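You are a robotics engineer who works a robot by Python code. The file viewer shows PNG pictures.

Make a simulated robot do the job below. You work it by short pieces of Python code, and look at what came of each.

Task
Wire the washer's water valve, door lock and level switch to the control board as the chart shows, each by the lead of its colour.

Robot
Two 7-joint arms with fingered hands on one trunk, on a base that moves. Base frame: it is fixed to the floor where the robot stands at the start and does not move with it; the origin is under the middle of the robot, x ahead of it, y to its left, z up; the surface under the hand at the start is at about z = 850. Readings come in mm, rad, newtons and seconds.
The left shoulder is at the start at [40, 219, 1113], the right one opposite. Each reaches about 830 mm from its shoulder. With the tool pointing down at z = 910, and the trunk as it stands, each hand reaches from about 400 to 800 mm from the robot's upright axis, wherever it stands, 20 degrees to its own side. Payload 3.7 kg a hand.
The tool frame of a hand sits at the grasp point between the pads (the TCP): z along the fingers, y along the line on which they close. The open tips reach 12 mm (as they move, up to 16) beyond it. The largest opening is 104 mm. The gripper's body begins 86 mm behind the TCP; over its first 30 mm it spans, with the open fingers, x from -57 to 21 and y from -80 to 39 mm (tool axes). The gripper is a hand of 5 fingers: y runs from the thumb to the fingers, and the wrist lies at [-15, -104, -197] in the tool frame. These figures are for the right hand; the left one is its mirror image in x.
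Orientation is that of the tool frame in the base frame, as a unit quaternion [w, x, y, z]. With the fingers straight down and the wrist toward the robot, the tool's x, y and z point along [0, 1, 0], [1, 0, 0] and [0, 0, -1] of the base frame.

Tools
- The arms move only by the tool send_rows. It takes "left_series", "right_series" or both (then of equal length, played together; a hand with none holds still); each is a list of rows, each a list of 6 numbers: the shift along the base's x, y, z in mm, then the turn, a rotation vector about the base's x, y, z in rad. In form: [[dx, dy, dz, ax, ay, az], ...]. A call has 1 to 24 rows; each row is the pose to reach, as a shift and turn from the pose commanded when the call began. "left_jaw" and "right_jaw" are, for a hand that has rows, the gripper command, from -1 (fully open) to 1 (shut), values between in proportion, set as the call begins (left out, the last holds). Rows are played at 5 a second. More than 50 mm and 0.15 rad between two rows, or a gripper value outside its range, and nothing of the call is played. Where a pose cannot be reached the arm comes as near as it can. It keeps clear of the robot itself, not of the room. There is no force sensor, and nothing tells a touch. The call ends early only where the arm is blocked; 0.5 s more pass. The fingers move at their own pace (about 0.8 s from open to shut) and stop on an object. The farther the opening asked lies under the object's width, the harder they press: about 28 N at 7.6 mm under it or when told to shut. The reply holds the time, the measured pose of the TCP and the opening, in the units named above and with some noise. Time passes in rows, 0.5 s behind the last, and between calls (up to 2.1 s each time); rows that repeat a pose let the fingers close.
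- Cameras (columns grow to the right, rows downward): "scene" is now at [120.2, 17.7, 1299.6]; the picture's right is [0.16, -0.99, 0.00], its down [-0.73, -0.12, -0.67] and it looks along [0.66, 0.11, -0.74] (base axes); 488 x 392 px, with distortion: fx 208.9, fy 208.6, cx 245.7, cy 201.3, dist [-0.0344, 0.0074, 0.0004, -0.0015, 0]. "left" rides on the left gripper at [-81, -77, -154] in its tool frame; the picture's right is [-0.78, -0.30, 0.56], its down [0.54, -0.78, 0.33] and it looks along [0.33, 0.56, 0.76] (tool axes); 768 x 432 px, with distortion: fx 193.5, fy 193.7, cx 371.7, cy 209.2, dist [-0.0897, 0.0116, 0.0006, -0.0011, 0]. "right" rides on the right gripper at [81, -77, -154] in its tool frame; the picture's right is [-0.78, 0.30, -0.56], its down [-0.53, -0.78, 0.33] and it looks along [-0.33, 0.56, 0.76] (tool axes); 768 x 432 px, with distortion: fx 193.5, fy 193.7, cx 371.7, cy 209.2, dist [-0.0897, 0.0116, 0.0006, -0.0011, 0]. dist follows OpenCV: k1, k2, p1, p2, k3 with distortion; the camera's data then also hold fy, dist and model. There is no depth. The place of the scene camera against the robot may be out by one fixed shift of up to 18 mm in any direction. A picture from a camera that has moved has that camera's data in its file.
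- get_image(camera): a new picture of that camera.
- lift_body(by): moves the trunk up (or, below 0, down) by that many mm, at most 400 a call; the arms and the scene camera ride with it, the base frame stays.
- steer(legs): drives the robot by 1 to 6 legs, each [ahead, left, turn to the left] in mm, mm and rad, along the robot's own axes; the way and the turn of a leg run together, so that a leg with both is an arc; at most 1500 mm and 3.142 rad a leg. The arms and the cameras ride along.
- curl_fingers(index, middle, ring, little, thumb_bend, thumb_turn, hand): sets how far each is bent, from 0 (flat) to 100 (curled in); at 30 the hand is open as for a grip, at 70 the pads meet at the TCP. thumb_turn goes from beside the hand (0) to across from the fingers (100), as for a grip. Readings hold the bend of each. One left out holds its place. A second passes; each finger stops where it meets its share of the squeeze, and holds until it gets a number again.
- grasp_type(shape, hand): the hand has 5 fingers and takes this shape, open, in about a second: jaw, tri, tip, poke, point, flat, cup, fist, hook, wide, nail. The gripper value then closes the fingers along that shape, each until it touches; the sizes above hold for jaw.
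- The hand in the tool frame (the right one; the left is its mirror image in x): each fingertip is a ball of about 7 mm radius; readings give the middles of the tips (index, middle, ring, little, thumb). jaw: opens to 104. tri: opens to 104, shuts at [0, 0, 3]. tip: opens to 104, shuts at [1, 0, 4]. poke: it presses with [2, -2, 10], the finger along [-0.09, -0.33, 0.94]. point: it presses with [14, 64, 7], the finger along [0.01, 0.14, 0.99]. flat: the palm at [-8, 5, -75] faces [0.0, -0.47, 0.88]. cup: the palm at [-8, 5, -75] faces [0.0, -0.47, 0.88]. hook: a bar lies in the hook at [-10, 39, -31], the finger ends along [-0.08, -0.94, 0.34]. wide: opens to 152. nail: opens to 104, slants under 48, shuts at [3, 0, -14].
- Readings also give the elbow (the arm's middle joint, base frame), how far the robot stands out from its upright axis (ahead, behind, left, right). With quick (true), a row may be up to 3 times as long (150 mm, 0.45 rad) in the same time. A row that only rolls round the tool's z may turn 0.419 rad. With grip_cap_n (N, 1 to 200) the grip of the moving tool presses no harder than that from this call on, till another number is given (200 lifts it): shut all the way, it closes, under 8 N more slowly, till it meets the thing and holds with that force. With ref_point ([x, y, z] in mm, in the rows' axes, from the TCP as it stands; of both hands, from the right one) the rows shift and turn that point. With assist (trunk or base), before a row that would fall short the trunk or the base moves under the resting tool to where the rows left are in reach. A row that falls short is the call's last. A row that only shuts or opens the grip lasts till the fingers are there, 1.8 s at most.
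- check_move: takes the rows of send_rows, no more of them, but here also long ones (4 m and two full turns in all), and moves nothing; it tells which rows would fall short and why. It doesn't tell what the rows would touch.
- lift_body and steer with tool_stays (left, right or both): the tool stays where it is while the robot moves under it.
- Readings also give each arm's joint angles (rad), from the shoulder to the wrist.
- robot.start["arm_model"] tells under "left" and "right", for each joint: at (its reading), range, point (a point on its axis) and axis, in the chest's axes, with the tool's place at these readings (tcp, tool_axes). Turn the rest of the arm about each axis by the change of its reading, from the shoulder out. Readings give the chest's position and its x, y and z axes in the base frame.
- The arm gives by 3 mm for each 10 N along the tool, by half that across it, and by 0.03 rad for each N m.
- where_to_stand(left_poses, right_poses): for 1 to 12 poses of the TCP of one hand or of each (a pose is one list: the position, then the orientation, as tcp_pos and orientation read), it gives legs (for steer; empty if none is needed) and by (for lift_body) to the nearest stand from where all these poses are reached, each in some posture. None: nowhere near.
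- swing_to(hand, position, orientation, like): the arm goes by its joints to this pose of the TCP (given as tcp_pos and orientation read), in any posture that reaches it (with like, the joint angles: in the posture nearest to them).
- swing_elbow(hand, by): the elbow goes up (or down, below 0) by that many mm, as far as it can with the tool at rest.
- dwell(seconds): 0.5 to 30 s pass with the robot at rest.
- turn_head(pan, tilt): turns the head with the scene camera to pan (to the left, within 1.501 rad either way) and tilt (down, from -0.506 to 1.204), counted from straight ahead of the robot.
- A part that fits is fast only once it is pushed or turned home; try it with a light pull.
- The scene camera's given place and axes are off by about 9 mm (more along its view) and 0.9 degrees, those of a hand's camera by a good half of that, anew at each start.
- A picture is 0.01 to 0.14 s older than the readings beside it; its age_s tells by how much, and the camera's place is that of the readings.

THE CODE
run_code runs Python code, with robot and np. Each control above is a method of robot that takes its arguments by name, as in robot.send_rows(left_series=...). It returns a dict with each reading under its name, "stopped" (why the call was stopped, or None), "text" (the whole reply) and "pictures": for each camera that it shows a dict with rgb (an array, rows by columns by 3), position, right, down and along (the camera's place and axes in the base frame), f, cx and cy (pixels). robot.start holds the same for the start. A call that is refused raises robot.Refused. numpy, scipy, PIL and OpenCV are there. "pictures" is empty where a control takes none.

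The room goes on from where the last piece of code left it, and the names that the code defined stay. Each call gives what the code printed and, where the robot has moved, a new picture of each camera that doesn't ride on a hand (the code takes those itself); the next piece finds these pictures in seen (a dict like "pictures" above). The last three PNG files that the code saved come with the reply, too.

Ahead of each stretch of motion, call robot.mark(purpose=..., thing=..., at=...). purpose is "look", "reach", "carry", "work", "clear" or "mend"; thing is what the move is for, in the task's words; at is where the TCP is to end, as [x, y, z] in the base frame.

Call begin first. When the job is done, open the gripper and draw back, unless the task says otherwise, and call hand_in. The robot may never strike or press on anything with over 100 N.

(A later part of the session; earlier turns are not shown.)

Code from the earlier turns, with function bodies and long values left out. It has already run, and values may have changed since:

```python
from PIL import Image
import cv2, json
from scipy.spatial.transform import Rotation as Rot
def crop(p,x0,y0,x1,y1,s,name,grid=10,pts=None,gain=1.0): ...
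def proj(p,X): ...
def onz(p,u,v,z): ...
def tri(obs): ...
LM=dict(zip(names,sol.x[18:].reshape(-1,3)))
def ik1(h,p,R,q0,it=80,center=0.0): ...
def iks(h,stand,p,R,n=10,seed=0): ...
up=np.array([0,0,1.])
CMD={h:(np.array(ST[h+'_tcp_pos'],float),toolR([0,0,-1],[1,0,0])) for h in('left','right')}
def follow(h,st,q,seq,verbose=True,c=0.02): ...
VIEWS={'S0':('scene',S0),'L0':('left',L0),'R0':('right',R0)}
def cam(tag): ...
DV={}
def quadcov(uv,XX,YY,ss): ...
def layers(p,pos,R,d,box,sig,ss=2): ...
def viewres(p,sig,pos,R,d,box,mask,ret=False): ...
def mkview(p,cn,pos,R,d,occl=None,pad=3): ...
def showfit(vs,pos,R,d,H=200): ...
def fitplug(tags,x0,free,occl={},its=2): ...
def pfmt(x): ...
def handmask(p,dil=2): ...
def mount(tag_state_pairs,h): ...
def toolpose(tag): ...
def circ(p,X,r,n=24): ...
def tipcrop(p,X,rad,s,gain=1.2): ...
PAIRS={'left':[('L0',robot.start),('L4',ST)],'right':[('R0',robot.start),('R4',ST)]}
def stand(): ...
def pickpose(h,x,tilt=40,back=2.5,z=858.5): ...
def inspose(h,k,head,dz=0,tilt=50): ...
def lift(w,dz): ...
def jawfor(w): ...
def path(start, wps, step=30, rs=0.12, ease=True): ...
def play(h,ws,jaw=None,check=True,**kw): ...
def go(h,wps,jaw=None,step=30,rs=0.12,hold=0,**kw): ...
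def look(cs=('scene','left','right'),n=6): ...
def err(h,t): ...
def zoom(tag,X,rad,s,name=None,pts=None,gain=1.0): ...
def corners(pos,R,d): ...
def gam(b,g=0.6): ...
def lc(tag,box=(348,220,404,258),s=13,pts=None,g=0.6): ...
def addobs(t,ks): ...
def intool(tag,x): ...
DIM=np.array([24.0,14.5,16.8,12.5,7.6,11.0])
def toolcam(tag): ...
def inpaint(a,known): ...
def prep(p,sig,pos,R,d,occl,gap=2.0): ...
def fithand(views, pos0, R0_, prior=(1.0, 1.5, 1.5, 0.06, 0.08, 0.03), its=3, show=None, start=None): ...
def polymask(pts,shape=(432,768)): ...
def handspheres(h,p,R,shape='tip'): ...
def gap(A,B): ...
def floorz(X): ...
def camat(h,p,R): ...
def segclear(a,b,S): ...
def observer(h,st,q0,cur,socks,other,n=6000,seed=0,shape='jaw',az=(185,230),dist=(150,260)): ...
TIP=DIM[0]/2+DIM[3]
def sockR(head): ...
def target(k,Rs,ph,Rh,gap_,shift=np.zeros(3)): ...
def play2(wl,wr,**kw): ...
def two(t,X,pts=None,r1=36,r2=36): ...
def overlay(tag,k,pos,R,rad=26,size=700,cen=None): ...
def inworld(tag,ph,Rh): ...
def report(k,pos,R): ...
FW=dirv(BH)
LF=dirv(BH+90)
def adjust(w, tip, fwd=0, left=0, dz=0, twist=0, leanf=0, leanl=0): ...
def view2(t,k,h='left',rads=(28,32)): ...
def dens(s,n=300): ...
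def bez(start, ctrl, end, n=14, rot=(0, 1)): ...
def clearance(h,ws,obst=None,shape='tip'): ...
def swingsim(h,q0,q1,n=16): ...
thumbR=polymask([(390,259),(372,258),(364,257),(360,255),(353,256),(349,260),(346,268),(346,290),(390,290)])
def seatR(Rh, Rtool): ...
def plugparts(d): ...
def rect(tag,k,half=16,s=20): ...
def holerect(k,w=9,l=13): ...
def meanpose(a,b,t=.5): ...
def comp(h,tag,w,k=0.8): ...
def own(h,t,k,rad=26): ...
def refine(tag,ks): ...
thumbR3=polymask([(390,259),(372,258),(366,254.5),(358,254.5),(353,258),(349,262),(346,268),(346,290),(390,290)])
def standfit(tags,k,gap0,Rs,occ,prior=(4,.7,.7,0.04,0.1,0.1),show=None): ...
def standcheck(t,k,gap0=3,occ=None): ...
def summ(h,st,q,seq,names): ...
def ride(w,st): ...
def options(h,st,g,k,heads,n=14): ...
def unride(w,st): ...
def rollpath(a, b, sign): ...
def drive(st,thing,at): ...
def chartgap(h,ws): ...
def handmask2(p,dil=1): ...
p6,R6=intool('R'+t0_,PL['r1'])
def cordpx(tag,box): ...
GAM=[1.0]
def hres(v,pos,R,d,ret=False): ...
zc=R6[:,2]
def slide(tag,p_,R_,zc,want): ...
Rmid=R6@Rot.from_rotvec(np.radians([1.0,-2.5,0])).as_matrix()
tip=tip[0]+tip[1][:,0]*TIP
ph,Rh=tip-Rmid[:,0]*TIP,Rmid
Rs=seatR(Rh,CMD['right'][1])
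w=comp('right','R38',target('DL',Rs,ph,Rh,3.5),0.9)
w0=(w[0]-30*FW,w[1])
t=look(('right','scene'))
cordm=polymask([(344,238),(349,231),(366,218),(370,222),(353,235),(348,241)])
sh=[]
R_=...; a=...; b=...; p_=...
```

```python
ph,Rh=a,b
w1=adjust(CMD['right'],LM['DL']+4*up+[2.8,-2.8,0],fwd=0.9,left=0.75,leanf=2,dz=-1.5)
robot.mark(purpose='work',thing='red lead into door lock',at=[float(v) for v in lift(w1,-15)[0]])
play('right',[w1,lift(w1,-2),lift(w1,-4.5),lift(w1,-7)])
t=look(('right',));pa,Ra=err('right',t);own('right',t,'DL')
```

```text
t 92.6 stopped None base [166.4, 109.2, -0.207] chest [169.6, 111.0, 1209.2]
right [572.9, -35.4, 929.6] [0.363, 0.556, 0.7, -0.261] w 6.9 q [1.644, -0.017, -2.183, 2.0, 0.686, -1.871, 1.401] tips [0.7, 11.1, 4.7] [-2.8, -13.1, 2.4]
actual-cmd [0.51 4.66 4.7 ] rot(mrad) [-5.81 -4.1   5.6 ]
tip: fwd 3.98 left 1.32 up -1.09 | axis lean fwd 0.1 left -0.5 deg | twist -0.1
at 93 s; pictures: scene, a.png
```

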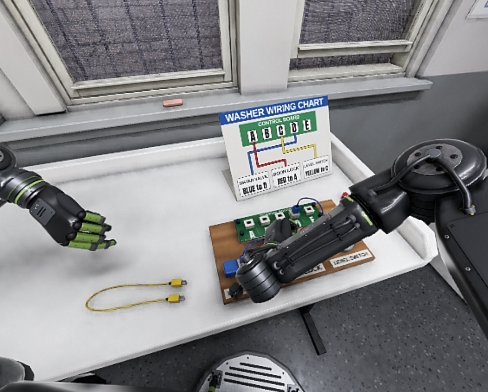

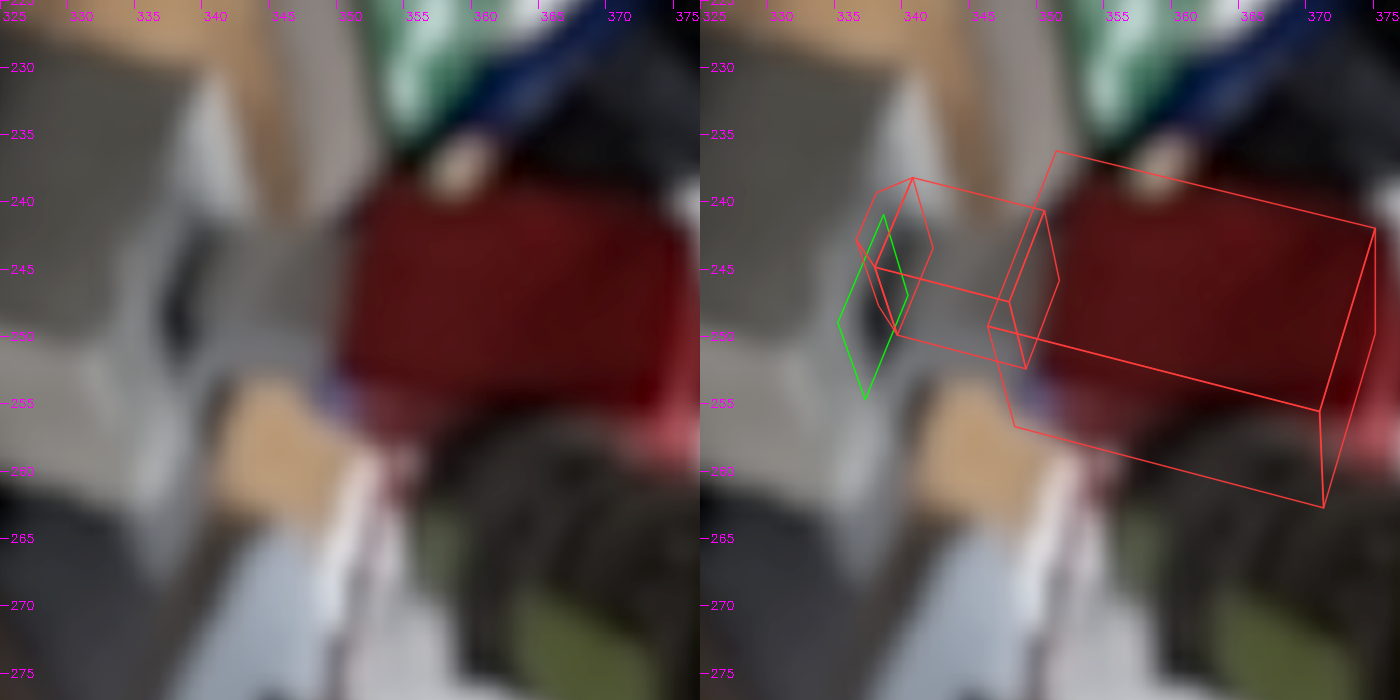

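```python
import inspect
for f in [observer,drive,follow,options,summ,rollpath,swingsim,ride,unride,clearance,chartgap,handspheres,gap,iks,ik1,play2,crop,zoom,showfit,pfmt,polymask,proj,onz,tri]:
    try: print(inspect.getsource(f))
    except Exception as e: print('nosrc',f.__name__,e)
from PIL import Image
a=lc('R39'); b=lc('R40')
print(type(a))
```

```text
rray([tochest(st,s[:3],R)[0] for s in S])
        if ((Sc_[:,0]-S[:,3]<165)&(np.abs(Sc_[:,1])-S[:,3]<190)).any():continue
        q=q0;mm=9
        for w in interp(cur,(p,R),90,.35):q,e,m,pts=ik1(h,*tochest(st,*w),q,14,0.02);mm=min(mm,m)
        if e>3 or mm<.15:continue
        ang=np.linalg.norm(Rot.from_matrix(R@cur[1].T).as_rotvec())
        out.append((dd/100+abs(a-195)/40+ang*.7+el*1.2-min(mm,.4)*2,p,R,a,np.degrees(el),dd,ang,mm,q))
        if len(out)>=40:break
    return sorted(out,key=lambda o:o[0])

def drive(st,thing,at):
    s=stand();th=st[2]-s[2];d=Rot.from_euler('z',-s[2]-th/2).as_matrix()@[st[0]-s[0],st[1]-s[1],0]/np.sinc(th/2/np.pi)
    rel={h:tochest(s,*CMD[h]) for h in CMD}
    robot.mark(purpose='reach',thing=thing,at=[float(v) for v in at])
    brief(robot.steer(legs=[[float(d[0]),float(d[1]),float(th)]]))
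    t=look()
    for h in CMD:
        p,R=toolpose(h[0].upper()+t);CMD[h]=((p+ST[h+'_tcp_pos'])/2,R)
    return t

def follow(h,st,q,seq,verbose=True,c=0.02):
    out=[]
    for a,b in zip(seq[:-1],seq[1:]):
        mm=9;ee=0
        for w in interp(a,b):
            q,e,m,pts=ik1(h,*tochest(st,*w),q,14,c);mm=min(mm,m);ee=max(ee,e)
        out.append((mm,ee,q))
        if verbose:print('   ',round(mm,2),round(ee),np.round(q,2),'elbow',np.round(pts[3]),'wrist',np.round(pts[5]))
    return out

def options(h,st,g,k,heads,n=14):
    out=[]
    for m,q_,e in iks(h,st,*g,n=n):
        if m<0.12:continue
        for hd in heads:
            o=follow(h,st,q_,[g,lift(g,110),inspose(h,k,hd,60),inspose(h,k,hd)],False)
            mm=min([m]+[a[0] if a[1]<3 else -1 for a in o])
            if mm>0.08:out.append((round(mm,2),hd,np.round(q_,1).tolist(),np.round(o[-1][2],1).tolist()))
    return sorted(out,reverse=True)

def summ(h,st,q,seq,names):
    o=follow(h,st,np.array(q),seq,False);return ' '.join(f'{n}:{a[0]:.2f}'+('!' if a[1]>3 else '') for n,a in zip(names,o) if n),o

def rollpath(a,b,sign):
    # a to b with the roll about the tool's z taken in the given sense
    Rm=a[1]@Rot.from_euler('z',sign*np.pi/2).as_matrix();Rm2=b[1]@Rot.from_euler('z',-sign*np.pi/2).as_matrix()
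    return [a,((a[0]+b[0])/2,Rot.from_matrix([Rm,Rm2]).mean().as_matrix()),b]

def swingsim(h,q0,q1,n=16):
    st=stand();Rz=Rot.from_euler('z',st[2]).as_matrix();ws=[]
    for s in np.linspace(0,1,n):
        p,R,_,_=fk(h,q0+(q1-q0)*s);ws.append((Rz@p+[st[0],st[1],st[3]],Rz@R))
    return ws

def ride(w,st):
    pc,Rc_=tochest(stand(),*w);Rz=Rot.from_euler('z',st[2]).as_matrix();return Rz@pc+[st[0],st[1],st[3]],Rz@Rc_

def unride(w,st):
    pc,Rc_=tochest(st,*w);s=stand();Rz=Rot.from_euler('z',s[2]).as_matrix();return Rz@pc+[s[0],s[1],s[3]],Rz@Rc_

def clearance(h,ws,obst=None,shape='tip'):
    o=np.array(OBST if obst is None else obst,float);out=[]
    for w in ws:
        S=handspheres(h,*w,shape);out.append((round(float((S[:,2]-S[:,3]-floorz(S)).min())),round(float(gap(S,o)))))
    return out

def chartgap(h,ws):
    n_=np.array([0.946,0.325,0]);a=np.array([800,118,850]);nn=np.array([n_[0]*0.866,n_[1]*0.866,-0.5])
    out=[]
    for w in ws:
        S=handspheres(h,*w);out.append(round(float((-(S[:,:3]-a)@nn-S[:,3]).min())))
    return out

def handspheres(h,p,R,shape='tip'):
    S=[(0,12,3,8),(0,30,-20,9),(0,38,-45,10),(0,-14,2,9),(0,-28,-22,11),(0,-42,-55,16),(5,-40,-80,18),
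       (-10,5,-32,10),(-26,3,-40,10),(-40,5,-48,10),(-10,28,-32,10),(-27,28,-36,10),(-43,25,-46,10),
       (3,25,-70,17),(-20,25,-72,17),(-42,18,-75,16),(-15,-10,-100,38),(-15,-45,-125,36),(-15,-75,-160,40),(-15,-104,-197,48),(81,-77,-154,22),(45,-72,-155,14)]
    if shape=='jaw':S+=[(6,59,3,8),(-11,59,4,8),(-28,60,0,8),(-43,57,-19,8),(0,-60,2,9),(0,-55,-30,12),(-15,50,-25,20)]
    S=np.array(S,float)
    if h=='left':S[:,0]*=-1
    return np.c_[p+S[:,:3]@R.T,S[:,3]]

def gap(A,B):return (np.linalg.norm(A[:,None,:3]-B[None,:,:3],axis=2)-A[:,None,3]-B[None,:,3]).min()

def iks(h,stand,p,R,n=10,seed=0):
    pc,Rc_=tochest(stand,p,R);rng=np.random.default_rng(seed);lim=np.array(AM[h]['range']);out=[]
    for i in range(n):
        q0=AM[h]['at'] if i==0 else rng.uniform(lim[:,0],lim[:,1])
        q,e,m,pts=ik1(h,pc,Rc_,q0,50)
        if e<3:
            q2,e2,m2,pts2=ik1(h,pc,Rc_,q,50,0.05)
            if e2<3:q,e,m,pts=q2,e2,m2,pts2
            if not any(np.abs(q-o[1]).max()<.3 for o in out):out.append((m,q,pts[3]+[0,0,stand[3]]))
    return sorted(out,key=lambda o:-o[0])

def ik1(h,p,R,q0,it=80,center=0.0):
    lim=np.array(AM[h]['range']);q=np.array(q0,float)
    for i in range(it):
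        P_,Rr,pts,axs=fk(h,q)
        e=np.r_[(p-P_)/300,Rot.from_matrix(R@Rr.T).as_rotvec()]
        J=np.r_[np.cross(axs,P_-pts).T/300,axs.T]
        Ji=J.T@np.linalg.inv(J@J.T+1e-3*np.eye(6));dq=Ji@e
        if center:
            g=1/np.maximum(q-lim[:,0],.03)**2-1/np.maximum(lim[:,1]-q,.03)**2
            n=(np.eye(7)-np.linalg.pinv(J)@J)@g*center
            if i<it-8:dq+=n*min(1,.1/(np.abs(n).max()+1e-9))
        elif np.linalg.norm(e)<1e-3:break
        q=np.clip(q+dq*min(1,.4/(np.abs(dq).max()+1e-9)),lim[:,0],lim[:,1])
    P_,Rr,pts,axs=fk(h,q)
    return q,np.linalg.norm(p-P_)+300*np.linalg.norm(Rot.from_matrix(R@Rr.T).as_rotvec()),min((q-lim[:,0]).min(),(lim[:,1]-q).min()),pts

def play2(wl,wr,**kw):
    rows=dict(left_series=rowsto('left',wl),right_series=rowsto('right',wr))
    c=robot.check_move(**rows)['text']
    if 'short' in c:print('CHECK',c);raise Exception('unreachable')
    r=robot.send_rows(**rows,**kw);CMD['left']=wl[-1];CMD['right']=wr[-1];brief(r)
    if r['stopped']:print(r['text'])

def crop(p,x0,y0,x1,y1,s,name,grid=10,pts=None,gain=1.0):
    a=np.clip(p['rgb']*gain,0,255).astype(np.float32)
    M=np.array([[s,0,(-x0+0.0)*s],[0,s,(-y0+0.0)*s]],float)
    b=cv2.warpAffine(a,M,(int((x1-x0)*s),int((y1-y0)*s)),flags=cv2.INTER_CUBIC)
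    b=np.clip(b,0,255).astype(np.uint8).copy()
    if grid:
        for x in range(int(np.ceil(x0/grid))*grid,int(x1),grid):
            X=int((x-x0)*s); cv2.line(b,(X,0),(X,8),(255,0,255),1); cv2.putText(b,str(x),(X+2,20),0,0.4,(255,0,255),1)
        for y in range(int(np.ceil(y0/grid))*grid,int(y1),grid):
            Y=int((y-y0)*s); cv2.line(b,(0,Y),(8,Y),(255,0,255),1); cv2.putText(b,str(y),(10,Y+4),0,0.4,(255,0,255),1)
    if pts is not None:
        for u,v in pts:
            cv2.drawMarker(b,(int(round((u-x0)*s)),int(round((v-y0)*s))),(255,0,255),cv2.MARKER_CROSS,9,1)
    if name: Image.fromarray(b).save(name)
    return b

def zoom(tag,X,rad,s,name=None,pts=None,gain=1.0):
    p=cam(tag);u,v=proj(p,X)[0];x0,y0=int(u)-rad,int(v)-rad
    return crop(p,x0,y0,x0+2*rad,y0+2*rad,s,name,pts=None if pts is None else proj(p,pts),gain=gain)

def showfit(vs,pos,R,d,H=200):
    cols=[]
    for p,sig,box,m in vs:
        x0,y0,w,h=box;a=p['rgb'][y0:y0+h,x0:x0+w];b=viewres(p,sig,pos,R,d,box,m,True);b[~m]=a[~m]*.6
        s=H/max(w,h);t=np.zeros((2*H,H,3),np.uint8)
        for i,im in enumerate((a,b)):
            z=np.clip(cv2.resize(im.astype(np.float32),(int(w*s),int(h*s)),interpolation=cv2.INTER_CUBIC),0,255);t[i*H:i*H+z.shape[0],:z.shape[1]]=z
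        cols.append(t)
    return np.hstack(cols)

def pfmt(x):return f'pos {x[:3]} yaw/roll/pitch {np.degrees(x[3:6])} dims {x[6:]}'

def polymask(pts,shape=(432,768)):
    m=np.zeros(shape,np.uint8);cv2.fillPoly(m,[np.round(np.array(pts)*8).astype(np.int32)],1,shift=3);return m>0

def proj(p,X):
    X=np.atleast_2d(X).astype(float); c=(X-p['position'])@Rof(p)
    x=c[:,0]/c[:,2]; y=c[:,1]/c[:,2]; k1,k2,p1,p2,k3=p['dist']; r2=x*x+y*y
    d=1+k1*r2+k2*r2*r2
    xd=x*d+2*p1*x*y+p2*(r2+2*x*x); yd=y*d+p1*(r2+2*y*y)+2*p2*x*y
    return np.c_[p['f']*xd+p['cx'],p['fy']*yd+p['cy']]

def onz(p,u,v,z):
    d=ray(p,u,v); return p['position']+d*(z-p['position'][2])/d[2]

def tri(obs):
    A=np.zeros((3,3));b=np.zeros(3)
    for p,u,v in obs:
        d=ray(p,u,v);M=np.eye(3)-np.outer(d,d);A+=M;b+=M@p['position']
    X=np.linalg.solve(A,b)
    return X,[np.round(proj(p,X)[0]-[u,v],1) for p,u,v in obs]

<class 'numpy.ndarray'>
at 93 s; pictures: none, as the robot has not moved
```

```python
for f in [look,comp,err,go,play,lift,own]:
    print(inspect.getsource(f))
Image.fromarray(np.hstack([lc('R39',(340,215,404,275),11),lc('R40',(340,215,404,275),11)])).save('a.png')
Image.fromarray(VIEWS['R40'][1]['rgb']).save('b.png')
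Image.fromarray(cv2.resize(VIEWS['S40'][1]['rgb'],None,fx=2.2,fy=2.2,interpolation=cv2.INTER_CUBIC)).save('c.png')
```

```text
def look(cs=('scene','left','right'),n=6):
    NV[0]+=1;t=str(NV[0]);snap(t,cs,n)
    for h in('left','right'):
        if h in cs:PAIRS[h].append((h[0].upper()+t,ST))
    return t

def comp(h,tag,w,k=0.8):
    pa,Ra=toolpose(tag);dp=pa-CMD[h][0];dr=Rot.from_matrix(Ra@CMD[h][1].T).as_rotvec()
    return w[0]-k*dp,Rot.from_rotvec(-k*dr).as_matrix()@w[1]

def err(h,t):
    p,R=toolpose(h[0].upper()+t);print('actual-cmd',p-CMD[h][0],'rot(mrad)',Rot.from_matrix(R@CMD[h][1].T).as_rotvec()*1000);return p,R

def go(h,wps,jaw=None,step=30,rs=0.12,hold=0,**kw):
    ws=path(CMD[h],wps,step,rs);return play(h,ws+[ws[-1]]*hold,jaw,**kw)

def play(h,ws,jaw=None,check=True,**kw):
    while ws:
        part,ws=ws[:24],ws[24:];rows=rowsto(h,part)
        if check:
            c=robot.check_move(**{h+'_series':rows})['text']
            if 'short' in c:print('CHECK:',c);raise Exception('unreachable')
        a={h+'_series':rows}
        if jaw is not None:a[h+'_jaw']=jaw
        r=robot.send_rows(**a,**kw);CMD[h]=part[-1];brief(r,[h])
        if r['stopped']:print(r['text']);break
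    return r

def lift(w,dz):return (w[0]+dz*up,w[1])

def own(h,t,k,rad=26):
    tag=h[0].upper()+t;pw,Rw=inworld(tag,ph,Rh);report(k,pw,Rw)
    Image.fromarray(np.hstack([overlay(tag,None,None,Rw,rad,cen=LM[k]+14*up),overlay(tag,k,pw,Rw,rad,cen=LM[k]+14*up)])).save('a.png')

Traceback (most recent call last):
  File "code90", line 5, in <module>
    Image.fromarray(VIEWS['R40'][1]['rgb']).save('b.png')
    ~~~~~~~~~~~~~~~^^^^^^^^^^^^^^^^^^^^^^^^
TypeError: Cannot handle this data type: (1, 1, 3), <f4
at 93 s; pictures: a.png
```

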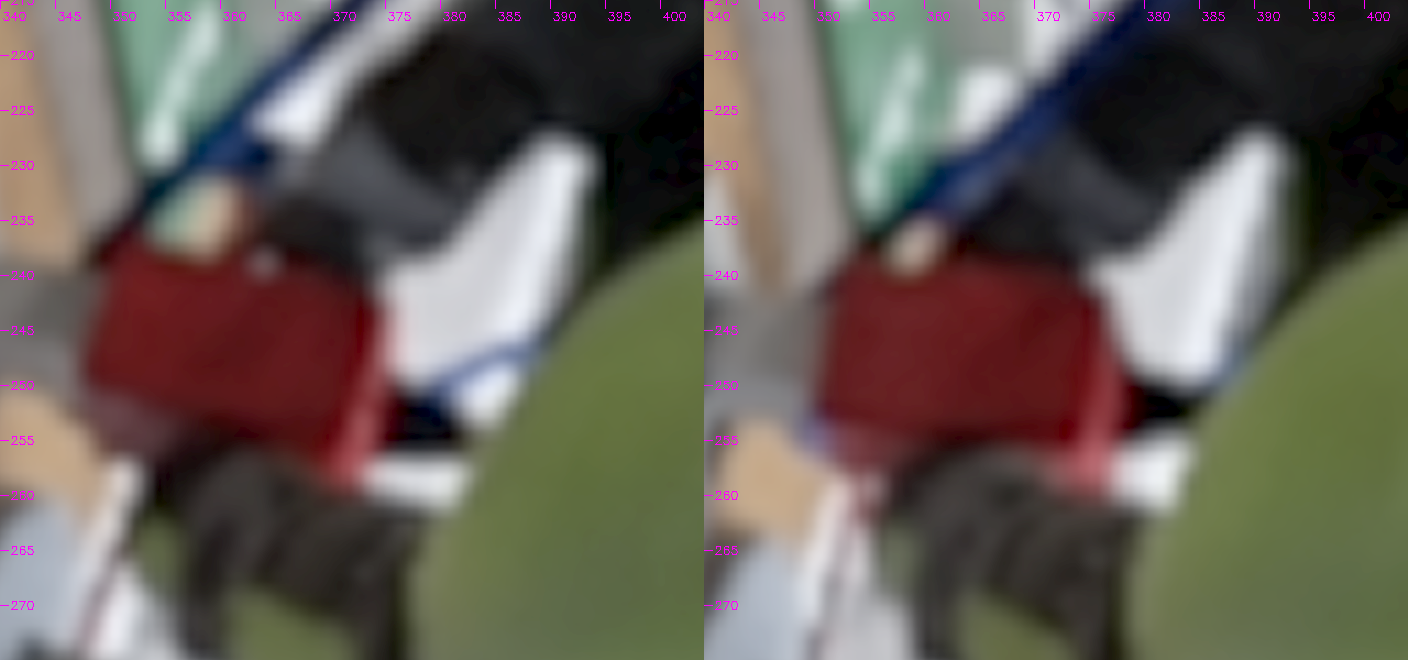

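```python
u8=lambda a:np.clip(a,0,255).astype(np.uint8)
Image.fromarray(np.hstack([lc('R39',(340,205,430,285),8),lc('R40',(340,205,430,285),8)])).save('a.png')
Image.fromarray(cv2.resize(u8(VIEWS['R40'][1]['rgb']),None,fx=1.8,fy=1.8,interpolation=cv2.INTER_CUBIC)).save('b.png')
Image.fromarray(cv2.resize(u8(VIEWS['S40'][1]['rgb']),None,fx=2.4,fy=2.4,interpolation=cv2.INTER_CUBIC)).save('c.png')
print([k for k in VIEWS if k[1:] in('38','39','40')])
print(np.round(Rs,3))
for t in ['R39','R40']:
    pw,Rw=inworld(t,ph,Rh);report('DL',pw,Rw)
```

```text
Traceback (most recent call last):
  File "code91", line 5, in <module>
    Image.fromarray(cv2.resize(u8(VIEWS['S40'][1]['rgb']),None,fx=2.4,fy=2.4,interpolation=cv2.INTER_CUBIC)).save('c.png')
                                  ~~~~~^^^^^^^
KeyError: 'S40'
at 93 s; pictures: a.png, b.png
```

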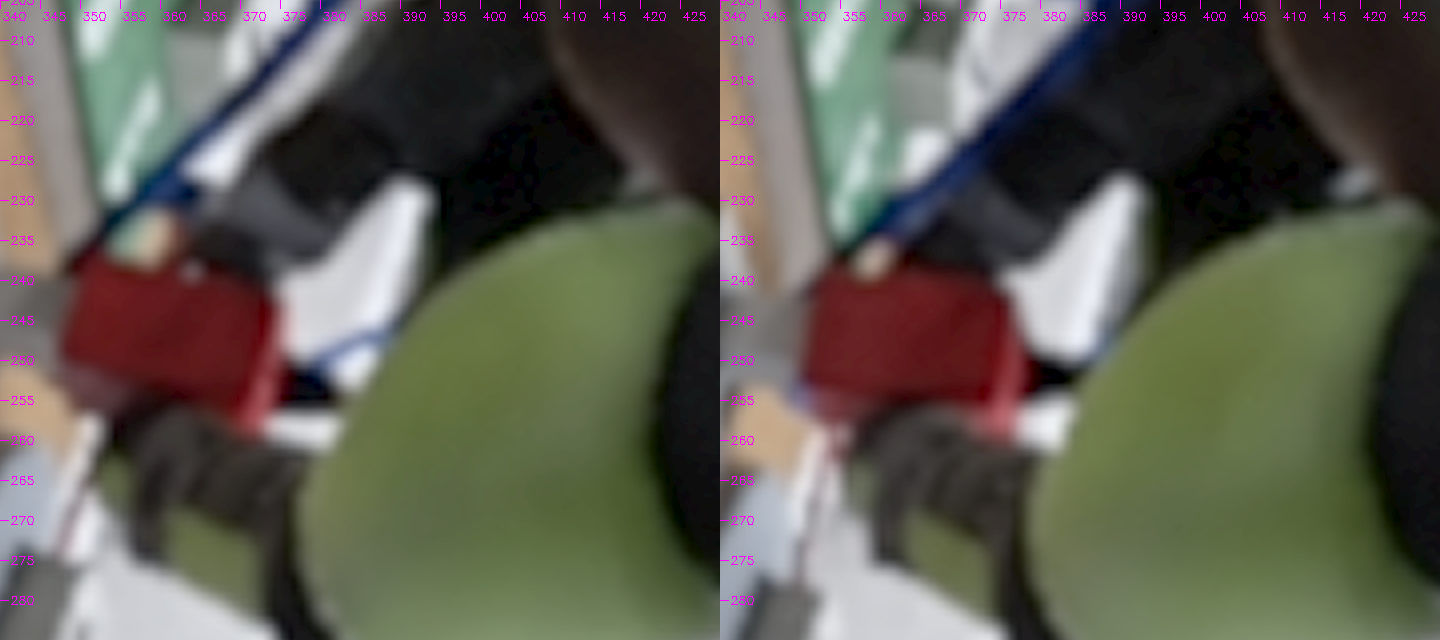

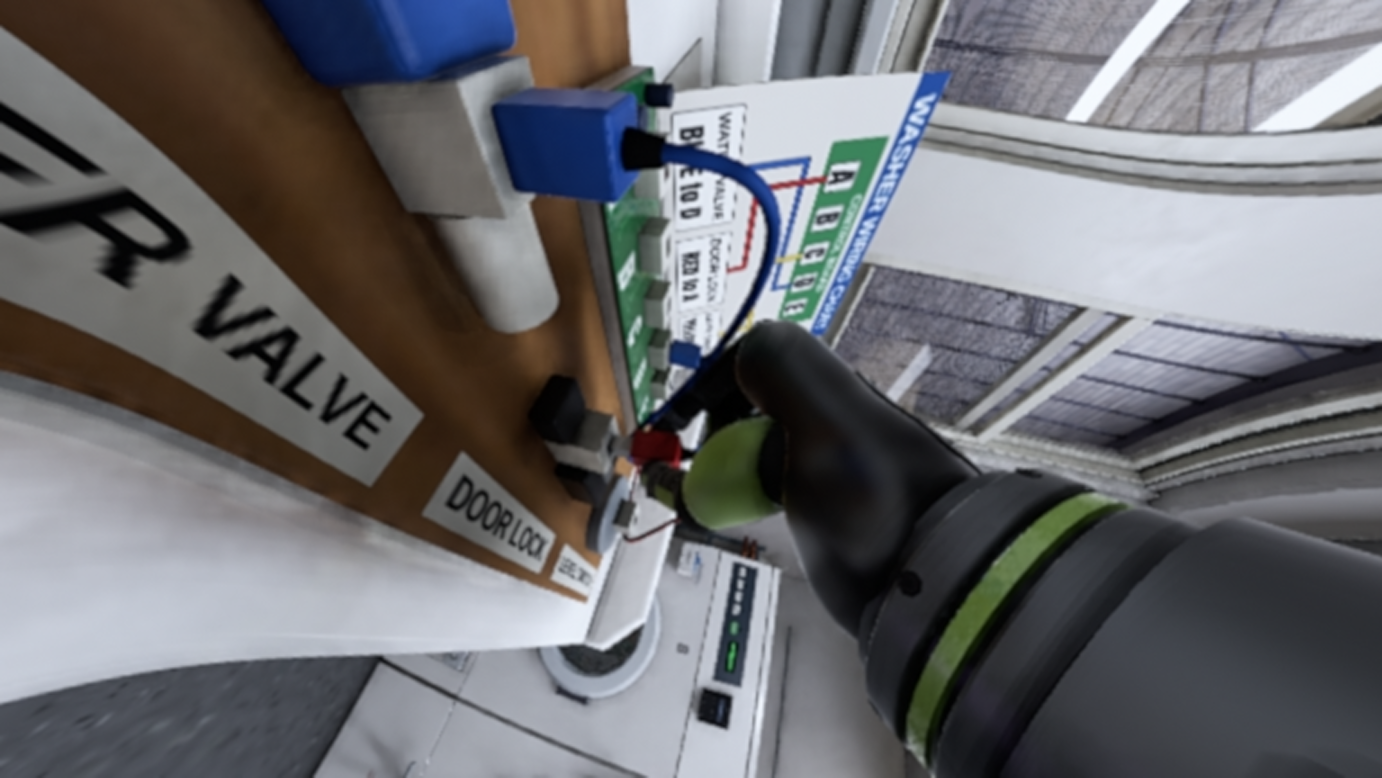

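```python
t=look();print(t)
Image.fromarray(np.hstack([lc('R39',(318,222,382,278),11),lc('R'+t,(318,222,382,278),11)])).save('a.png')
Image.fromarray(cv2.resize(u8(VIEWS['S'+t][1]['rgb']),None,fx=2.4,fy=2.4,interpolation=cv2.INTER_CUBIC)).save('c.png')
Image.fromarray(cv2.resize(u8(VIEWS['L'+t][1]['rgb']),None,fx=1.6,fy=1.6,interpolation=cv2.INTER_CUBIC)).save('b.png')
print(np.round(Rs,3))
for t_ in ['R39','R40','R'+t]:
    pw,Rw=inworld(t_,ph,Rh);report('DL',pw,Rw)
```

```text
41
[[-0.   -0.98 -0.22]
 [-0.   -0.22  0.98]
 [-1.   -0.    0.  ]]
tip: fwd -0.87 left -0.76 up 4.23 | axis lean fwd -1.9 left -0.2 deg | twist -0.4
tip: fwd 3.98 left 1.32 up -1.09 | axis lean fwd 0.1 left -0.5 deg | twist -0.1
tip: fwd 3.98 left 1.32 up -1.09 | axis lean fwd 0.1 left -0.5 deg | twist -0.1
at 93 s; pictures: a.png, c.png, b.png
```

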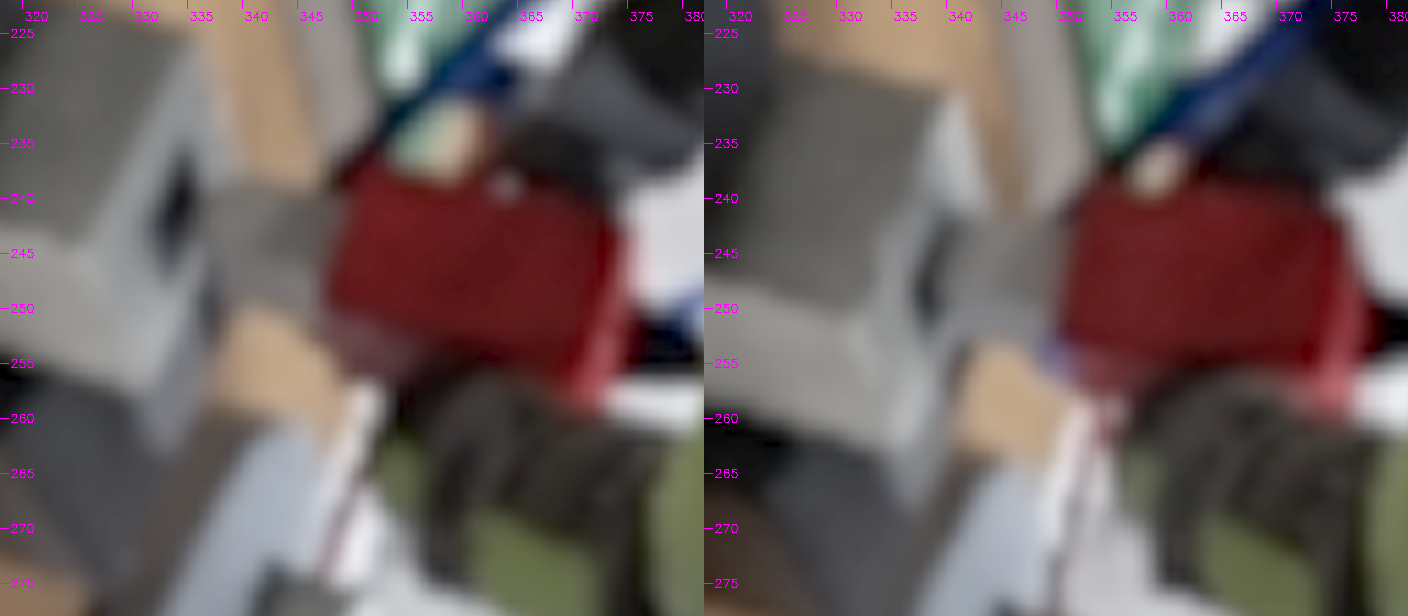

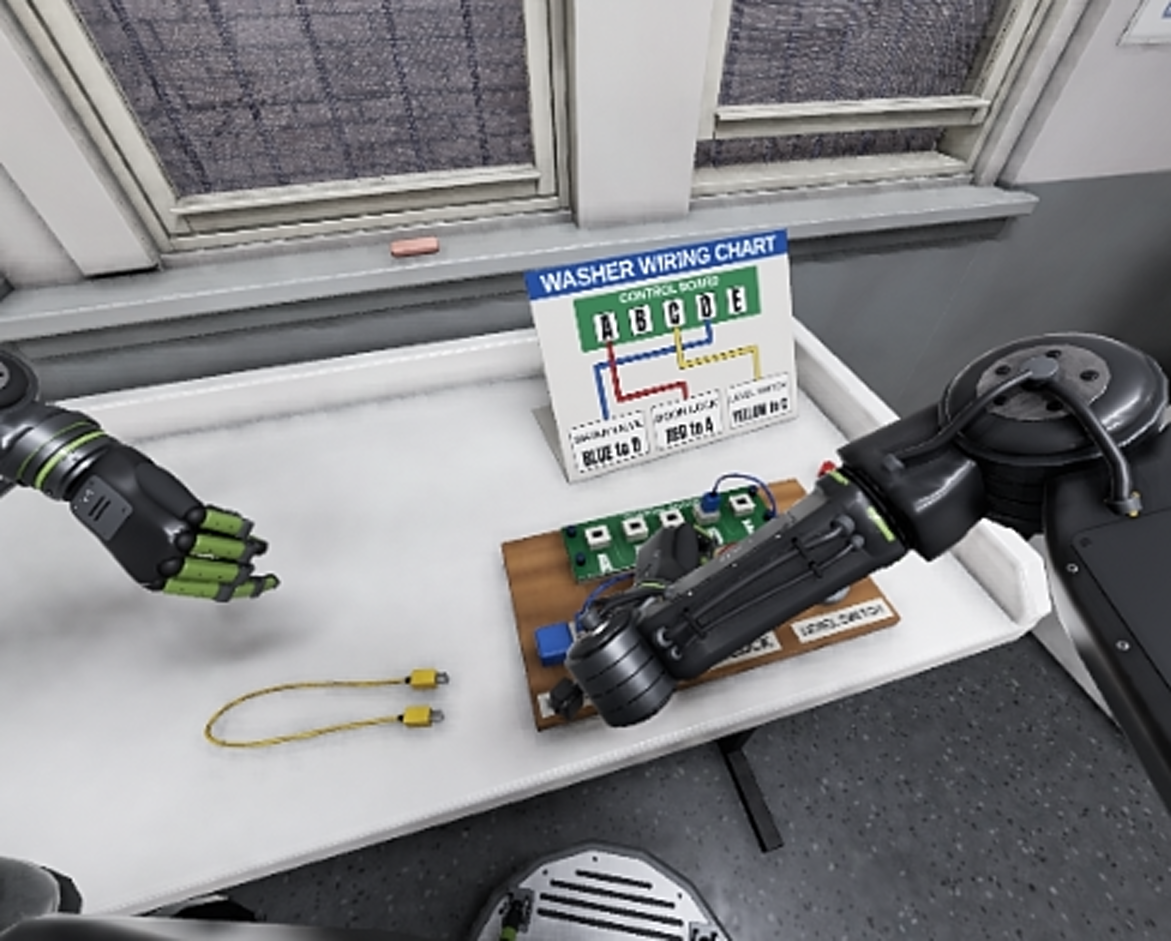

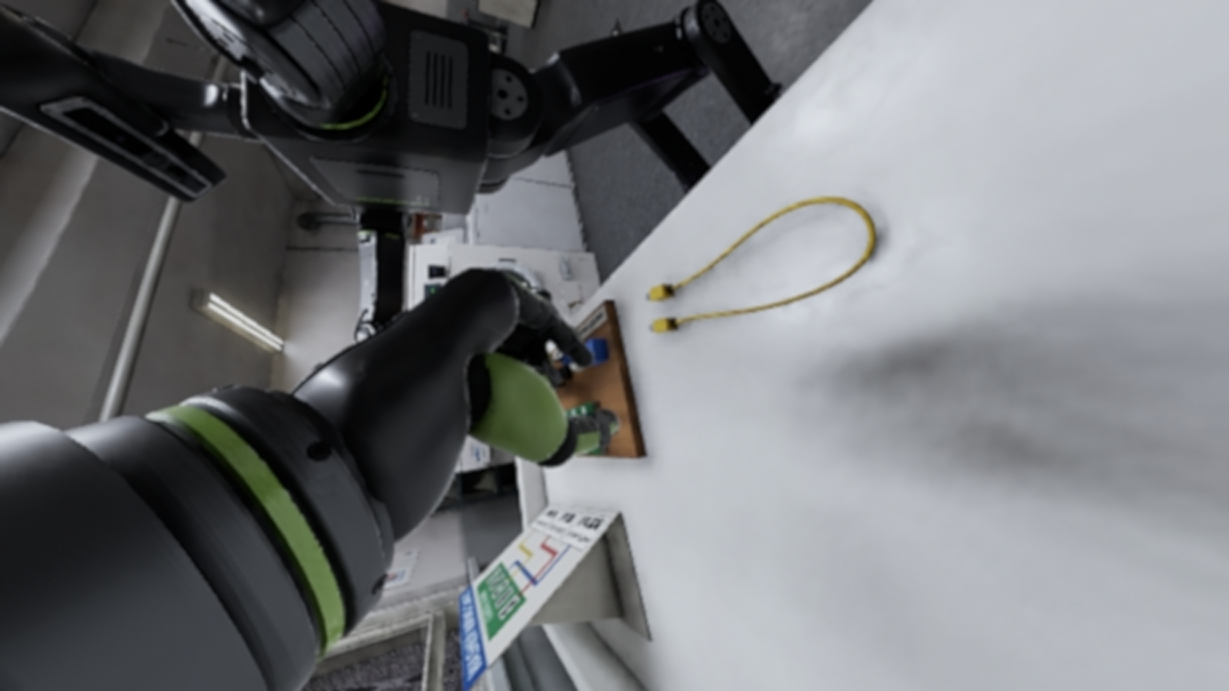

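```python
for t_ in ['R39','R40']:
    c=cam(t_);d=c['position']-LM['DL'];print(t_,'cam rel',round(d@FW,1),round(d@LF,1),round(d[2],1),'DV',DV.get(t_))
    print(np.round(proj(c,holerect('DL')),1))
print(DIM)
a=VIEWS['R39'][1]['rgb'].mean(2);b=VIEWS['R41'][1]['rgb'].mean(2);b0=VIEWS['R40'][1]['rgb'].mean(2)
np.set_printoptions(linewidth=220)
print(np.arange(326,346));print(np.round(a[234:252,326:346]).astype(int))
print(np.arange(331,351));print(np.round((b+b0)[238:257,331:351]/2).astype(int))
```

```text
R39 cam rel -76.0 173.3 65.8 DV [ 0.48  0.42  0.02 -0.    0.   -0.  ]
[[335.3 234.4]
 [337.3 240.6]
 [333.8 248.1]
 [331.5 242.1]]
R40 cam rel -74.2 175.3 56.8 DV None
[[338.6 240.9]
 [340.4 246.9]
 [337.2 254.7]
 [335.2 248.9]]
[24.  14.5 16.8 12.5  7.6 11. ]
[326 327 328 329 330 331 332 333 334 335 336 337 338 339 340 341 342 343 344 345]
[[ 51  51  52  54  64  81  96  99  94  93 100 110 116 112 102  98 102 105 104 100]
 [ 52  52  53  58  72  89  99  96  82  79  91 105 110 111 104 100 102 106 105 105]
 [ 53  54  55  65  82  96  98  89  64  59  81 102 109 110 107 101 103 106 107 107]
 [ 55  55  60  74  91 101  96  77  48  42  71  98 106 106 102  97 100 104 107 107]
 [ 57  58  66  84 100 103  92  63  32  28  59  89  95  92  89  85  88  93  96  97]
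 [ 58  63  75  93 103 101  82  49  19  17  46  73  78  75  72  71  73  75  76  77]
 [ 62  70  87 100 103  93  69  36  10  12  34  57  65  66  67  67  67  64  59  56]
 [ 67  80  97 103  99  83  55  24   8  15  35  54  63  67  68  67  65  61  53  48]
 [ 75  91 104 105  95  75  45  19  12  22  40  58  66  68  68  66  62  57  50  46]
 [ 83  99 108 105  94  73  45  24  19  32  47  59  67  69  67  64  59  53  48  47]
 [ 98 107 110 105  96  78  54  33  30  47  60  61  65  68  65  61  56  51  48  47]
 [116 114 112 107 100  86  65  43  44  64  74  64  63  66  66  62  58  54  53  51]
 [122 118 113 108 103  95  78  57  60  78  80  61  59  65  66  65  64  62  62  60]
 [120 120 114 109 107 104  92  74  79  89  79  55  55  65  67  68  69  69  70  69]
 [116 119 114 111 111 112 107  95  98  93  70  47  53  63  66  69  70  70  72  74]
 [113 115 114 114 115 119 119 115 112  92  57  37  47  60  69  74  73  70  70  73]
 [111 113 114 115 118 121 126 126 118  91  55  35  43  61  80  90  87  81  76  74]
 [110 112 113 117 122 126 131 131 115  88  57  37  44  70  94 108 108 104  94  81]]
[331 332 333 334 335 336 337 338 339 340 341 342 343 344 345 346 347 348 349 350]
[[ 51  50  50  51  53  57  69  90 108 125 143 142 113  83  72  70  76  95 110 114]
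 [ 50  50  51  53  53  58  70  85  98 114 133 137 118  91  72  68  75  95 109 106]
 [ 50  52  53  54  56  62  73  81  85  98 117 125 115  93  73  68  77  93 101  89]
 [ 51  53  54  57  62  70  79  79  72  74  90  99 100  88  74  70  75  83  80  61]
 [ 52  54  56  62  70  79  84  78  61  53  61  73  82  81  74  72  72  71  62  44]
 [ 54  55  60  70  80  85  85  72  51  40  48  62  71  75  75  73  69  64  56  46]
 [ 56  57  64  79  89  90  83  61  39  37  49  62  70  74  75  72  65  60  55  47]
 [ 58  58  66  83  93  92  79  50  31  40  55  66  73  75  72  67  63  59  55  47]
 [ 59  60  66  85  96  90  70  40  30  46  60  69  75  75  70  64  61  59  55  46]
 [ 61  60  67  87  98  88  58  29  33  51  65  73  76  74  69  63  61  59  55  46]
 [ 63  64  72  92 102  87  51  22  35  55  69  76  78  75  69  64  61  58  54  45]
 [ 65  71  82  97 103  88  52  22  32  55  72  80  80  78  74  70  66  61  55  42]
 [ 76  85  93 101 104  91  60  30  34  58  76  83  85  84  83  80  76  71  60  41]
 [ 96 104 104 104 104  96  74  46  49  72  85  87  88  88  87  85  83  78  63  41]
 [112 120 113 106 105 101  87  64  69  85  87  84  87  90  89  87  85  80  64  40]
 [115 124 117 109 106 107  99  82  84  87  73  72  87  97  99  98  90  80  65  48]
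 [111 121 120 114 111 114 112  99  93  82  58  62  93 113 120 117 104  86  71  65]
 [107 116 122 118 115 119 121 113  97  74  52  69 102 123 129 128 118  98  83  78]
 [106 112 120 117 117 124 130 123 100  69  57  84 113 128 131 131 128 117 104  93]]
at 93 s; pictures: none, as the robot has not moved
```

```python
for h in ('left','right'):
    for tag,s in PAIRS[h]:
        w=s[h+'_gripper_width']
        if w<28: print(tag,s['clock'],w,np.array(s[h+'_fingertips'])[[0,4]].tolist(),s[h+'_bend'],s[h+'_tcp_pos'])
ims=[lc('R%d'%i,(330,220,394,276),7) for i in range(33,41) if 'R%d'%i in VIEWS]
print([i for i in range(33,41) if 'R%d'%i in VIEWS])
while len(ims)<9: ims.append(ims[0]*0)
Image.fromarray(np.vstack([np.hstack(ims[i:i+3]) for i in (0,3,6)])).save('a.png')
```

```text
L5 10.7 26.6 [[-0.9, 15.5, 3.5], [-1.2, -18.4, 1.9]] [64.0, 93.0, 95.0, 97.0, 60.0, 100.0] [630.7, 268.3, 881.9]
L6 11.8 23.6 [[0.0, 18.6, 3.7], [-0.9, -20.3, 2.2]] [60.0, 93.0, 95.0, 96.0, 61.0, 100.0] [631.9, 266.0, 862.3]
L7 12.9 10.1 [[-0.4, 11.3, 4.0], [-1.4, -12.0, 2.8]] [65.0, 94.0, 96.0, 97.0, 66.0, 100.0] [632.6, 264.4, 862.1]
L8 17.2 9.1 [[0.2, 12.9, 4.4], [-1.4, -12.0, 2.8]] [64.0, 100.0, 100.0, 100.0, 67.0, 100.0] [531.8, 107.9, 956.4]
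L9 20.6 9.1 [[0.2, 12.9, 4.4], [-1.4, -12.0, 2.8]] [64.0, 100.0, 100.0, 100.0, 67.0, 100.0] [535.1, 108.9, 937.3]
L10 21.9 9.0 [[-0.8, 13.3, 3.4], [-0.5, -12.2, 3.0]] [65.0, 100.0, 100.0, 100.0, 67.0, 100.0] [535.9, 109.1, 927.2]
L11 23.2 8.0 [[-0.8, 13.3, 3.4], [0.1, -11.1, 3.2]] [65.0, 100.0, 100.0, 100.0, 67.0, 100.0] [537.2, 110.2, 921.6]
L12 24.0 7.6 [[-0.8, 13.3, 3.4], [0.1, -11.1, 3.2]] [65.0, 100.0, 100.0, 100.0, 67.0, 100.0] [536.9, 110.5, 917.9]
L13 24.7 7.6 [[-0.8, 13.3, 3.4], [0.1, -11.1, 3.2]] [65.0, 100.0, 100.0, 100.0, 67.0, 100.0] [537.0, 110.4, 917.6]
L14 26.0 7.6 [[-0.8, 12.5, 3.5], [-3.0, -12.2, 2.7]] [65.0, 100.0, 100.0, 100.0, 67.0, 100.0] [537.1, 109.5, 918.9]
R16 37.4 24.6 [[-0.4, 20.4, 4.1], [-0.1, -21.2, 3.0]] [59.0, 93.0, 95.0, 96.0, 60.0, 100.0] [620.7, 305.9, 883.0]
R17 44.9 24.6 [[-0.4, 20.4, 4.1], [-0.1, -21.2, 3.0]] [59.0, 93.0, 95.0, 96.0, 60.0, 100.0] [622.9, 307.0, 879.6]
R18 46.0 24.7 [[-0.4, 20.4, 4.1], [1.2, -21.0, 2.9]] [59.0, 93.0, 95.0, 96.0, 60.0, 100.0] [621.6, 306.7, 861.9]
R19 46.7 5.7 [[-0.4, 12.5, 5.5], [1.5, -17.1, 3.8]] [62.0, 93.0, 95.0, 96.0, 65.0, 100.0] [621.7, 307.4, 862.7]
R20 51.4 12.4 [[1.1, 12.1, 3.9], [1.3, -15.1, 1.9]] [66.0, 100.0, 100.0, 100.0, 64.0, 100.0] [694.5, -62.1, 965.1]
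R21 52.8 12.4 [[1.1, 12.1, 3.9], [1.3, -15.1, 1.9]] [66.0, 100.0, 100.0, 100.0, 64.0, 100.0] [695.2, -62.3, 934.5]
R22 54.0 12.3 [[1.1, 12.1, 3.9], [-0.5, -15.0, 3.0]] [66.0, 100.0, 100.0, 100.0, 64.0, 100.0] [693.1, -60.4, 927.9]
R23 55.3 10.3 [[1.1, 12.1, 3.9], [-2.9, -12.8, 2.3]] [65.0, 100.0, 100.0, 100.0, 64.0, 100.0] [693.4, -60.6, 922.2]
R24 56.3 10.2 [[0.4, 13.2, 3.4], [-1.9, -12.7, 1.6]] [65.0, 100.0, 100.0, 100.0, 64.0, 100.0] [694.1, -60.0, 924.0]
R25 57.3 10.2 [[0.4, 13.2, 3.4], [-3.4, -13.2, 2.5]] [65.0, 100.0, 100.0, 100.0, 64.0, 100.0] [694.5, -60.8, 923.2]
R26 58.2 10.4 [[0.3, 12.4, 4.5], [-4.0, -12.6, 0.6]] [64.0, 100.0, 100.0, 100.0, 64.0, 100.0] [694.6, -62.4, 921.4]
R27 59.1 11.0 [[0.3, 12.4, 4.5], [-4.0, -12.6, 0.6]] [64.0, 100.0, 100.0, 100.0, 64.0, 100.0] [695.4, -60.9, 920.2]
R29 67.3 9.3 [[0.2, 10.9, 4.2], [-1.1, -13.6, 1.9]] [66.0, 100.0, 100.0, 100.0, 64.0, 100.0] [696.5, -59.4, 925.2]
R30 69.0 9.3 [[1.0, 11.6, 4.0], [-1.1, -13.6, 1.9]] [65.0, 100.0, 100.0, 100.0, 64.0, 100.0] [697.2, -61.3, 919.1]
R31 69.6 9.2 [[1.0, 11.6, 4.0], [-1.1, -13.6, 1.9]] [65.0, 100.0, 100.0, 100.0, 64.0, 100.0] [697.3, -61.2, 918.9]
R32 70.7 8.8 [[1.0, 11.6, 4.0], [-1.1, -13.6, 1.9]] [65.0, 100.0, 100.0, 100.0, 64.0, 100.0] [695.9, -62.3, 920.3]
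R33 73.3 26.2 [[0.3, 21.3, 4.1], [-0.8, -22.2, 2.8]] [59.0, 93.0, 95.0, 96.0, 60.0, 100.0] [667.1, -93.5, 1040.1]
R34 75.0 26.3 [[0.3, 21.3, 4.1], [-0.8, -22.2, 2.8]] [59.0, 93.0, 95.0, 96.0, 60.0, 100.0] [715.4, -155.8, 1039.8]
R35 81.0 24.4 [[0.5, 20.3, 4.3], [0.4, -20.7, 2.4]] [59.0, 93.0, 95.0, 96.0, 60.0, 100.0] [804.2, -251.3, 890.0]
R36 82.1 24.4 [[0.5, 20.3, 4.3], [0.4, -20.7, 2.4]] [59.0, 93.0, 95.0, 96.0, 60.0, 100.0] [807.6, -251.6, 862.9]
R37 83.4 7.6 [[1.4, 10.7, 3.9], [1.4, -14.2, 2.7]] [67.0, 96.0, 98.0, 99.0, 65.0, 100.0] [808.7, -251.0, 861.1]
R38 88.3 8.8 [[0.8, 11.6, 3.9], [2.3, -14.2, 3.1]] [66.0, 100.0, 100.0, 100.0, 65.0, 100.0] [526.4, -43.7, 938.8]
R39 91.1 7.5 [[0.7, 11.1, 4.7], [-0.3, -13.8, 3.4]] [65.0, 100.0, 100.0, 100.0, 65.0, 100.0] [572.1, -39.9, 934.6]
R40 92.6 6.9 [[0.7, 11.1, 4.7], [-2.8, -13.1, 2.4]] [65.0, 100.0, 100.0, 100.0, 66.0, 100.0] [572.9, -35.4, 929.6]
R41 92.6 6.9 [[0.7, 11.1, 4.7], [-2.8, -13.1, 2.4]] [65.0, 100.0, 100.0, 100.0, 66.0, 100.0] [572.9, -35.4, 929.6]
[33, 34, 35, 36, 37, 38, 39, 40]
at 93 s; pictures: a.png
```

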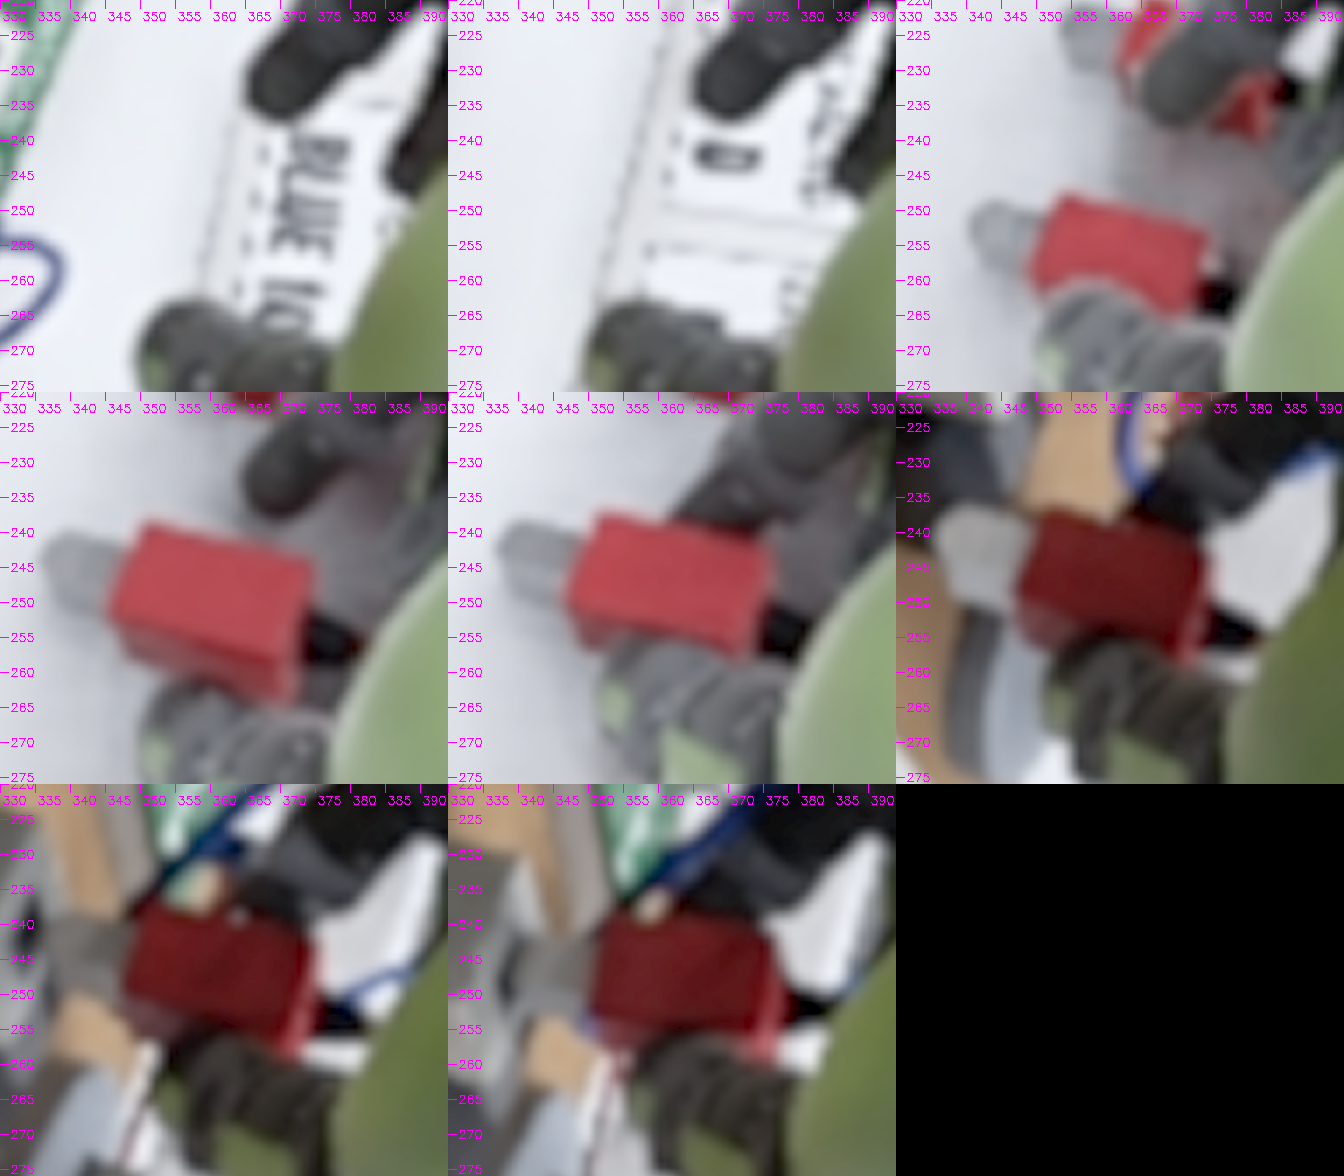

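```python
sh=[]
res={}
for tg,m_ in [('R37',thumbR3),('R38',thumbR3),('R39',thumbR3),('R40',None)]:
    if m_ is None:
        m_=polymask([(355,259),(359,255),(366,254),(372,257),(380,260),(384,275),(350,275)])|polymask([(330,235),(342,235),(341,260),(330,260)])
    p_,R_=fithand([(toolcam(tg),0.9,m_)],ph,Rh,prior=(3,2,0.5,0.08,0.25,0.15),show=sh,its=4)
    res[tg]=(p_,R_)
    if tg in('R39','R40'):report('DL',*inworld(tg,p_,R_))
Image.fromarray(np.hstack(sh)).save('a.png')
```

```text
shift [-0.09  0.54  0.64] rot deg [-1.23 -0.4  -1.16] sd [0.19 0.26 0.46] [1.03 1.38 0.78] rms 0.49
shift [0.03 0.29 0.98] rot deg [ 2.59 -0.03 -2.62] sd [0.14 0.27 0.43] [1.51 1.3  0.81] rms 0.5
shift [-0.68  0.2   0.59] rot deg [ 0.68 -0.22  0.25] sd [0.15 0.25 0.46] [1.41 1.35 0.81] rms 0.47
tip: fwd -1.16 left -0.07 up 4.92 | axis lean fwd -2.1 left 0.0 deg | twist -1.1
shift [-3.35  0.38  0.55] rot deg [-0.08  6.45  4.66] sd [0.15 0.27 0.46] [1.79 1.44 1.02] rms 0.64
tip: fwd 1.60 left -0.85 up 2.51 | axis lean fwd -4.5 left -6.9 deg | twist -0.3
at 93 s; pictures: a.png
```

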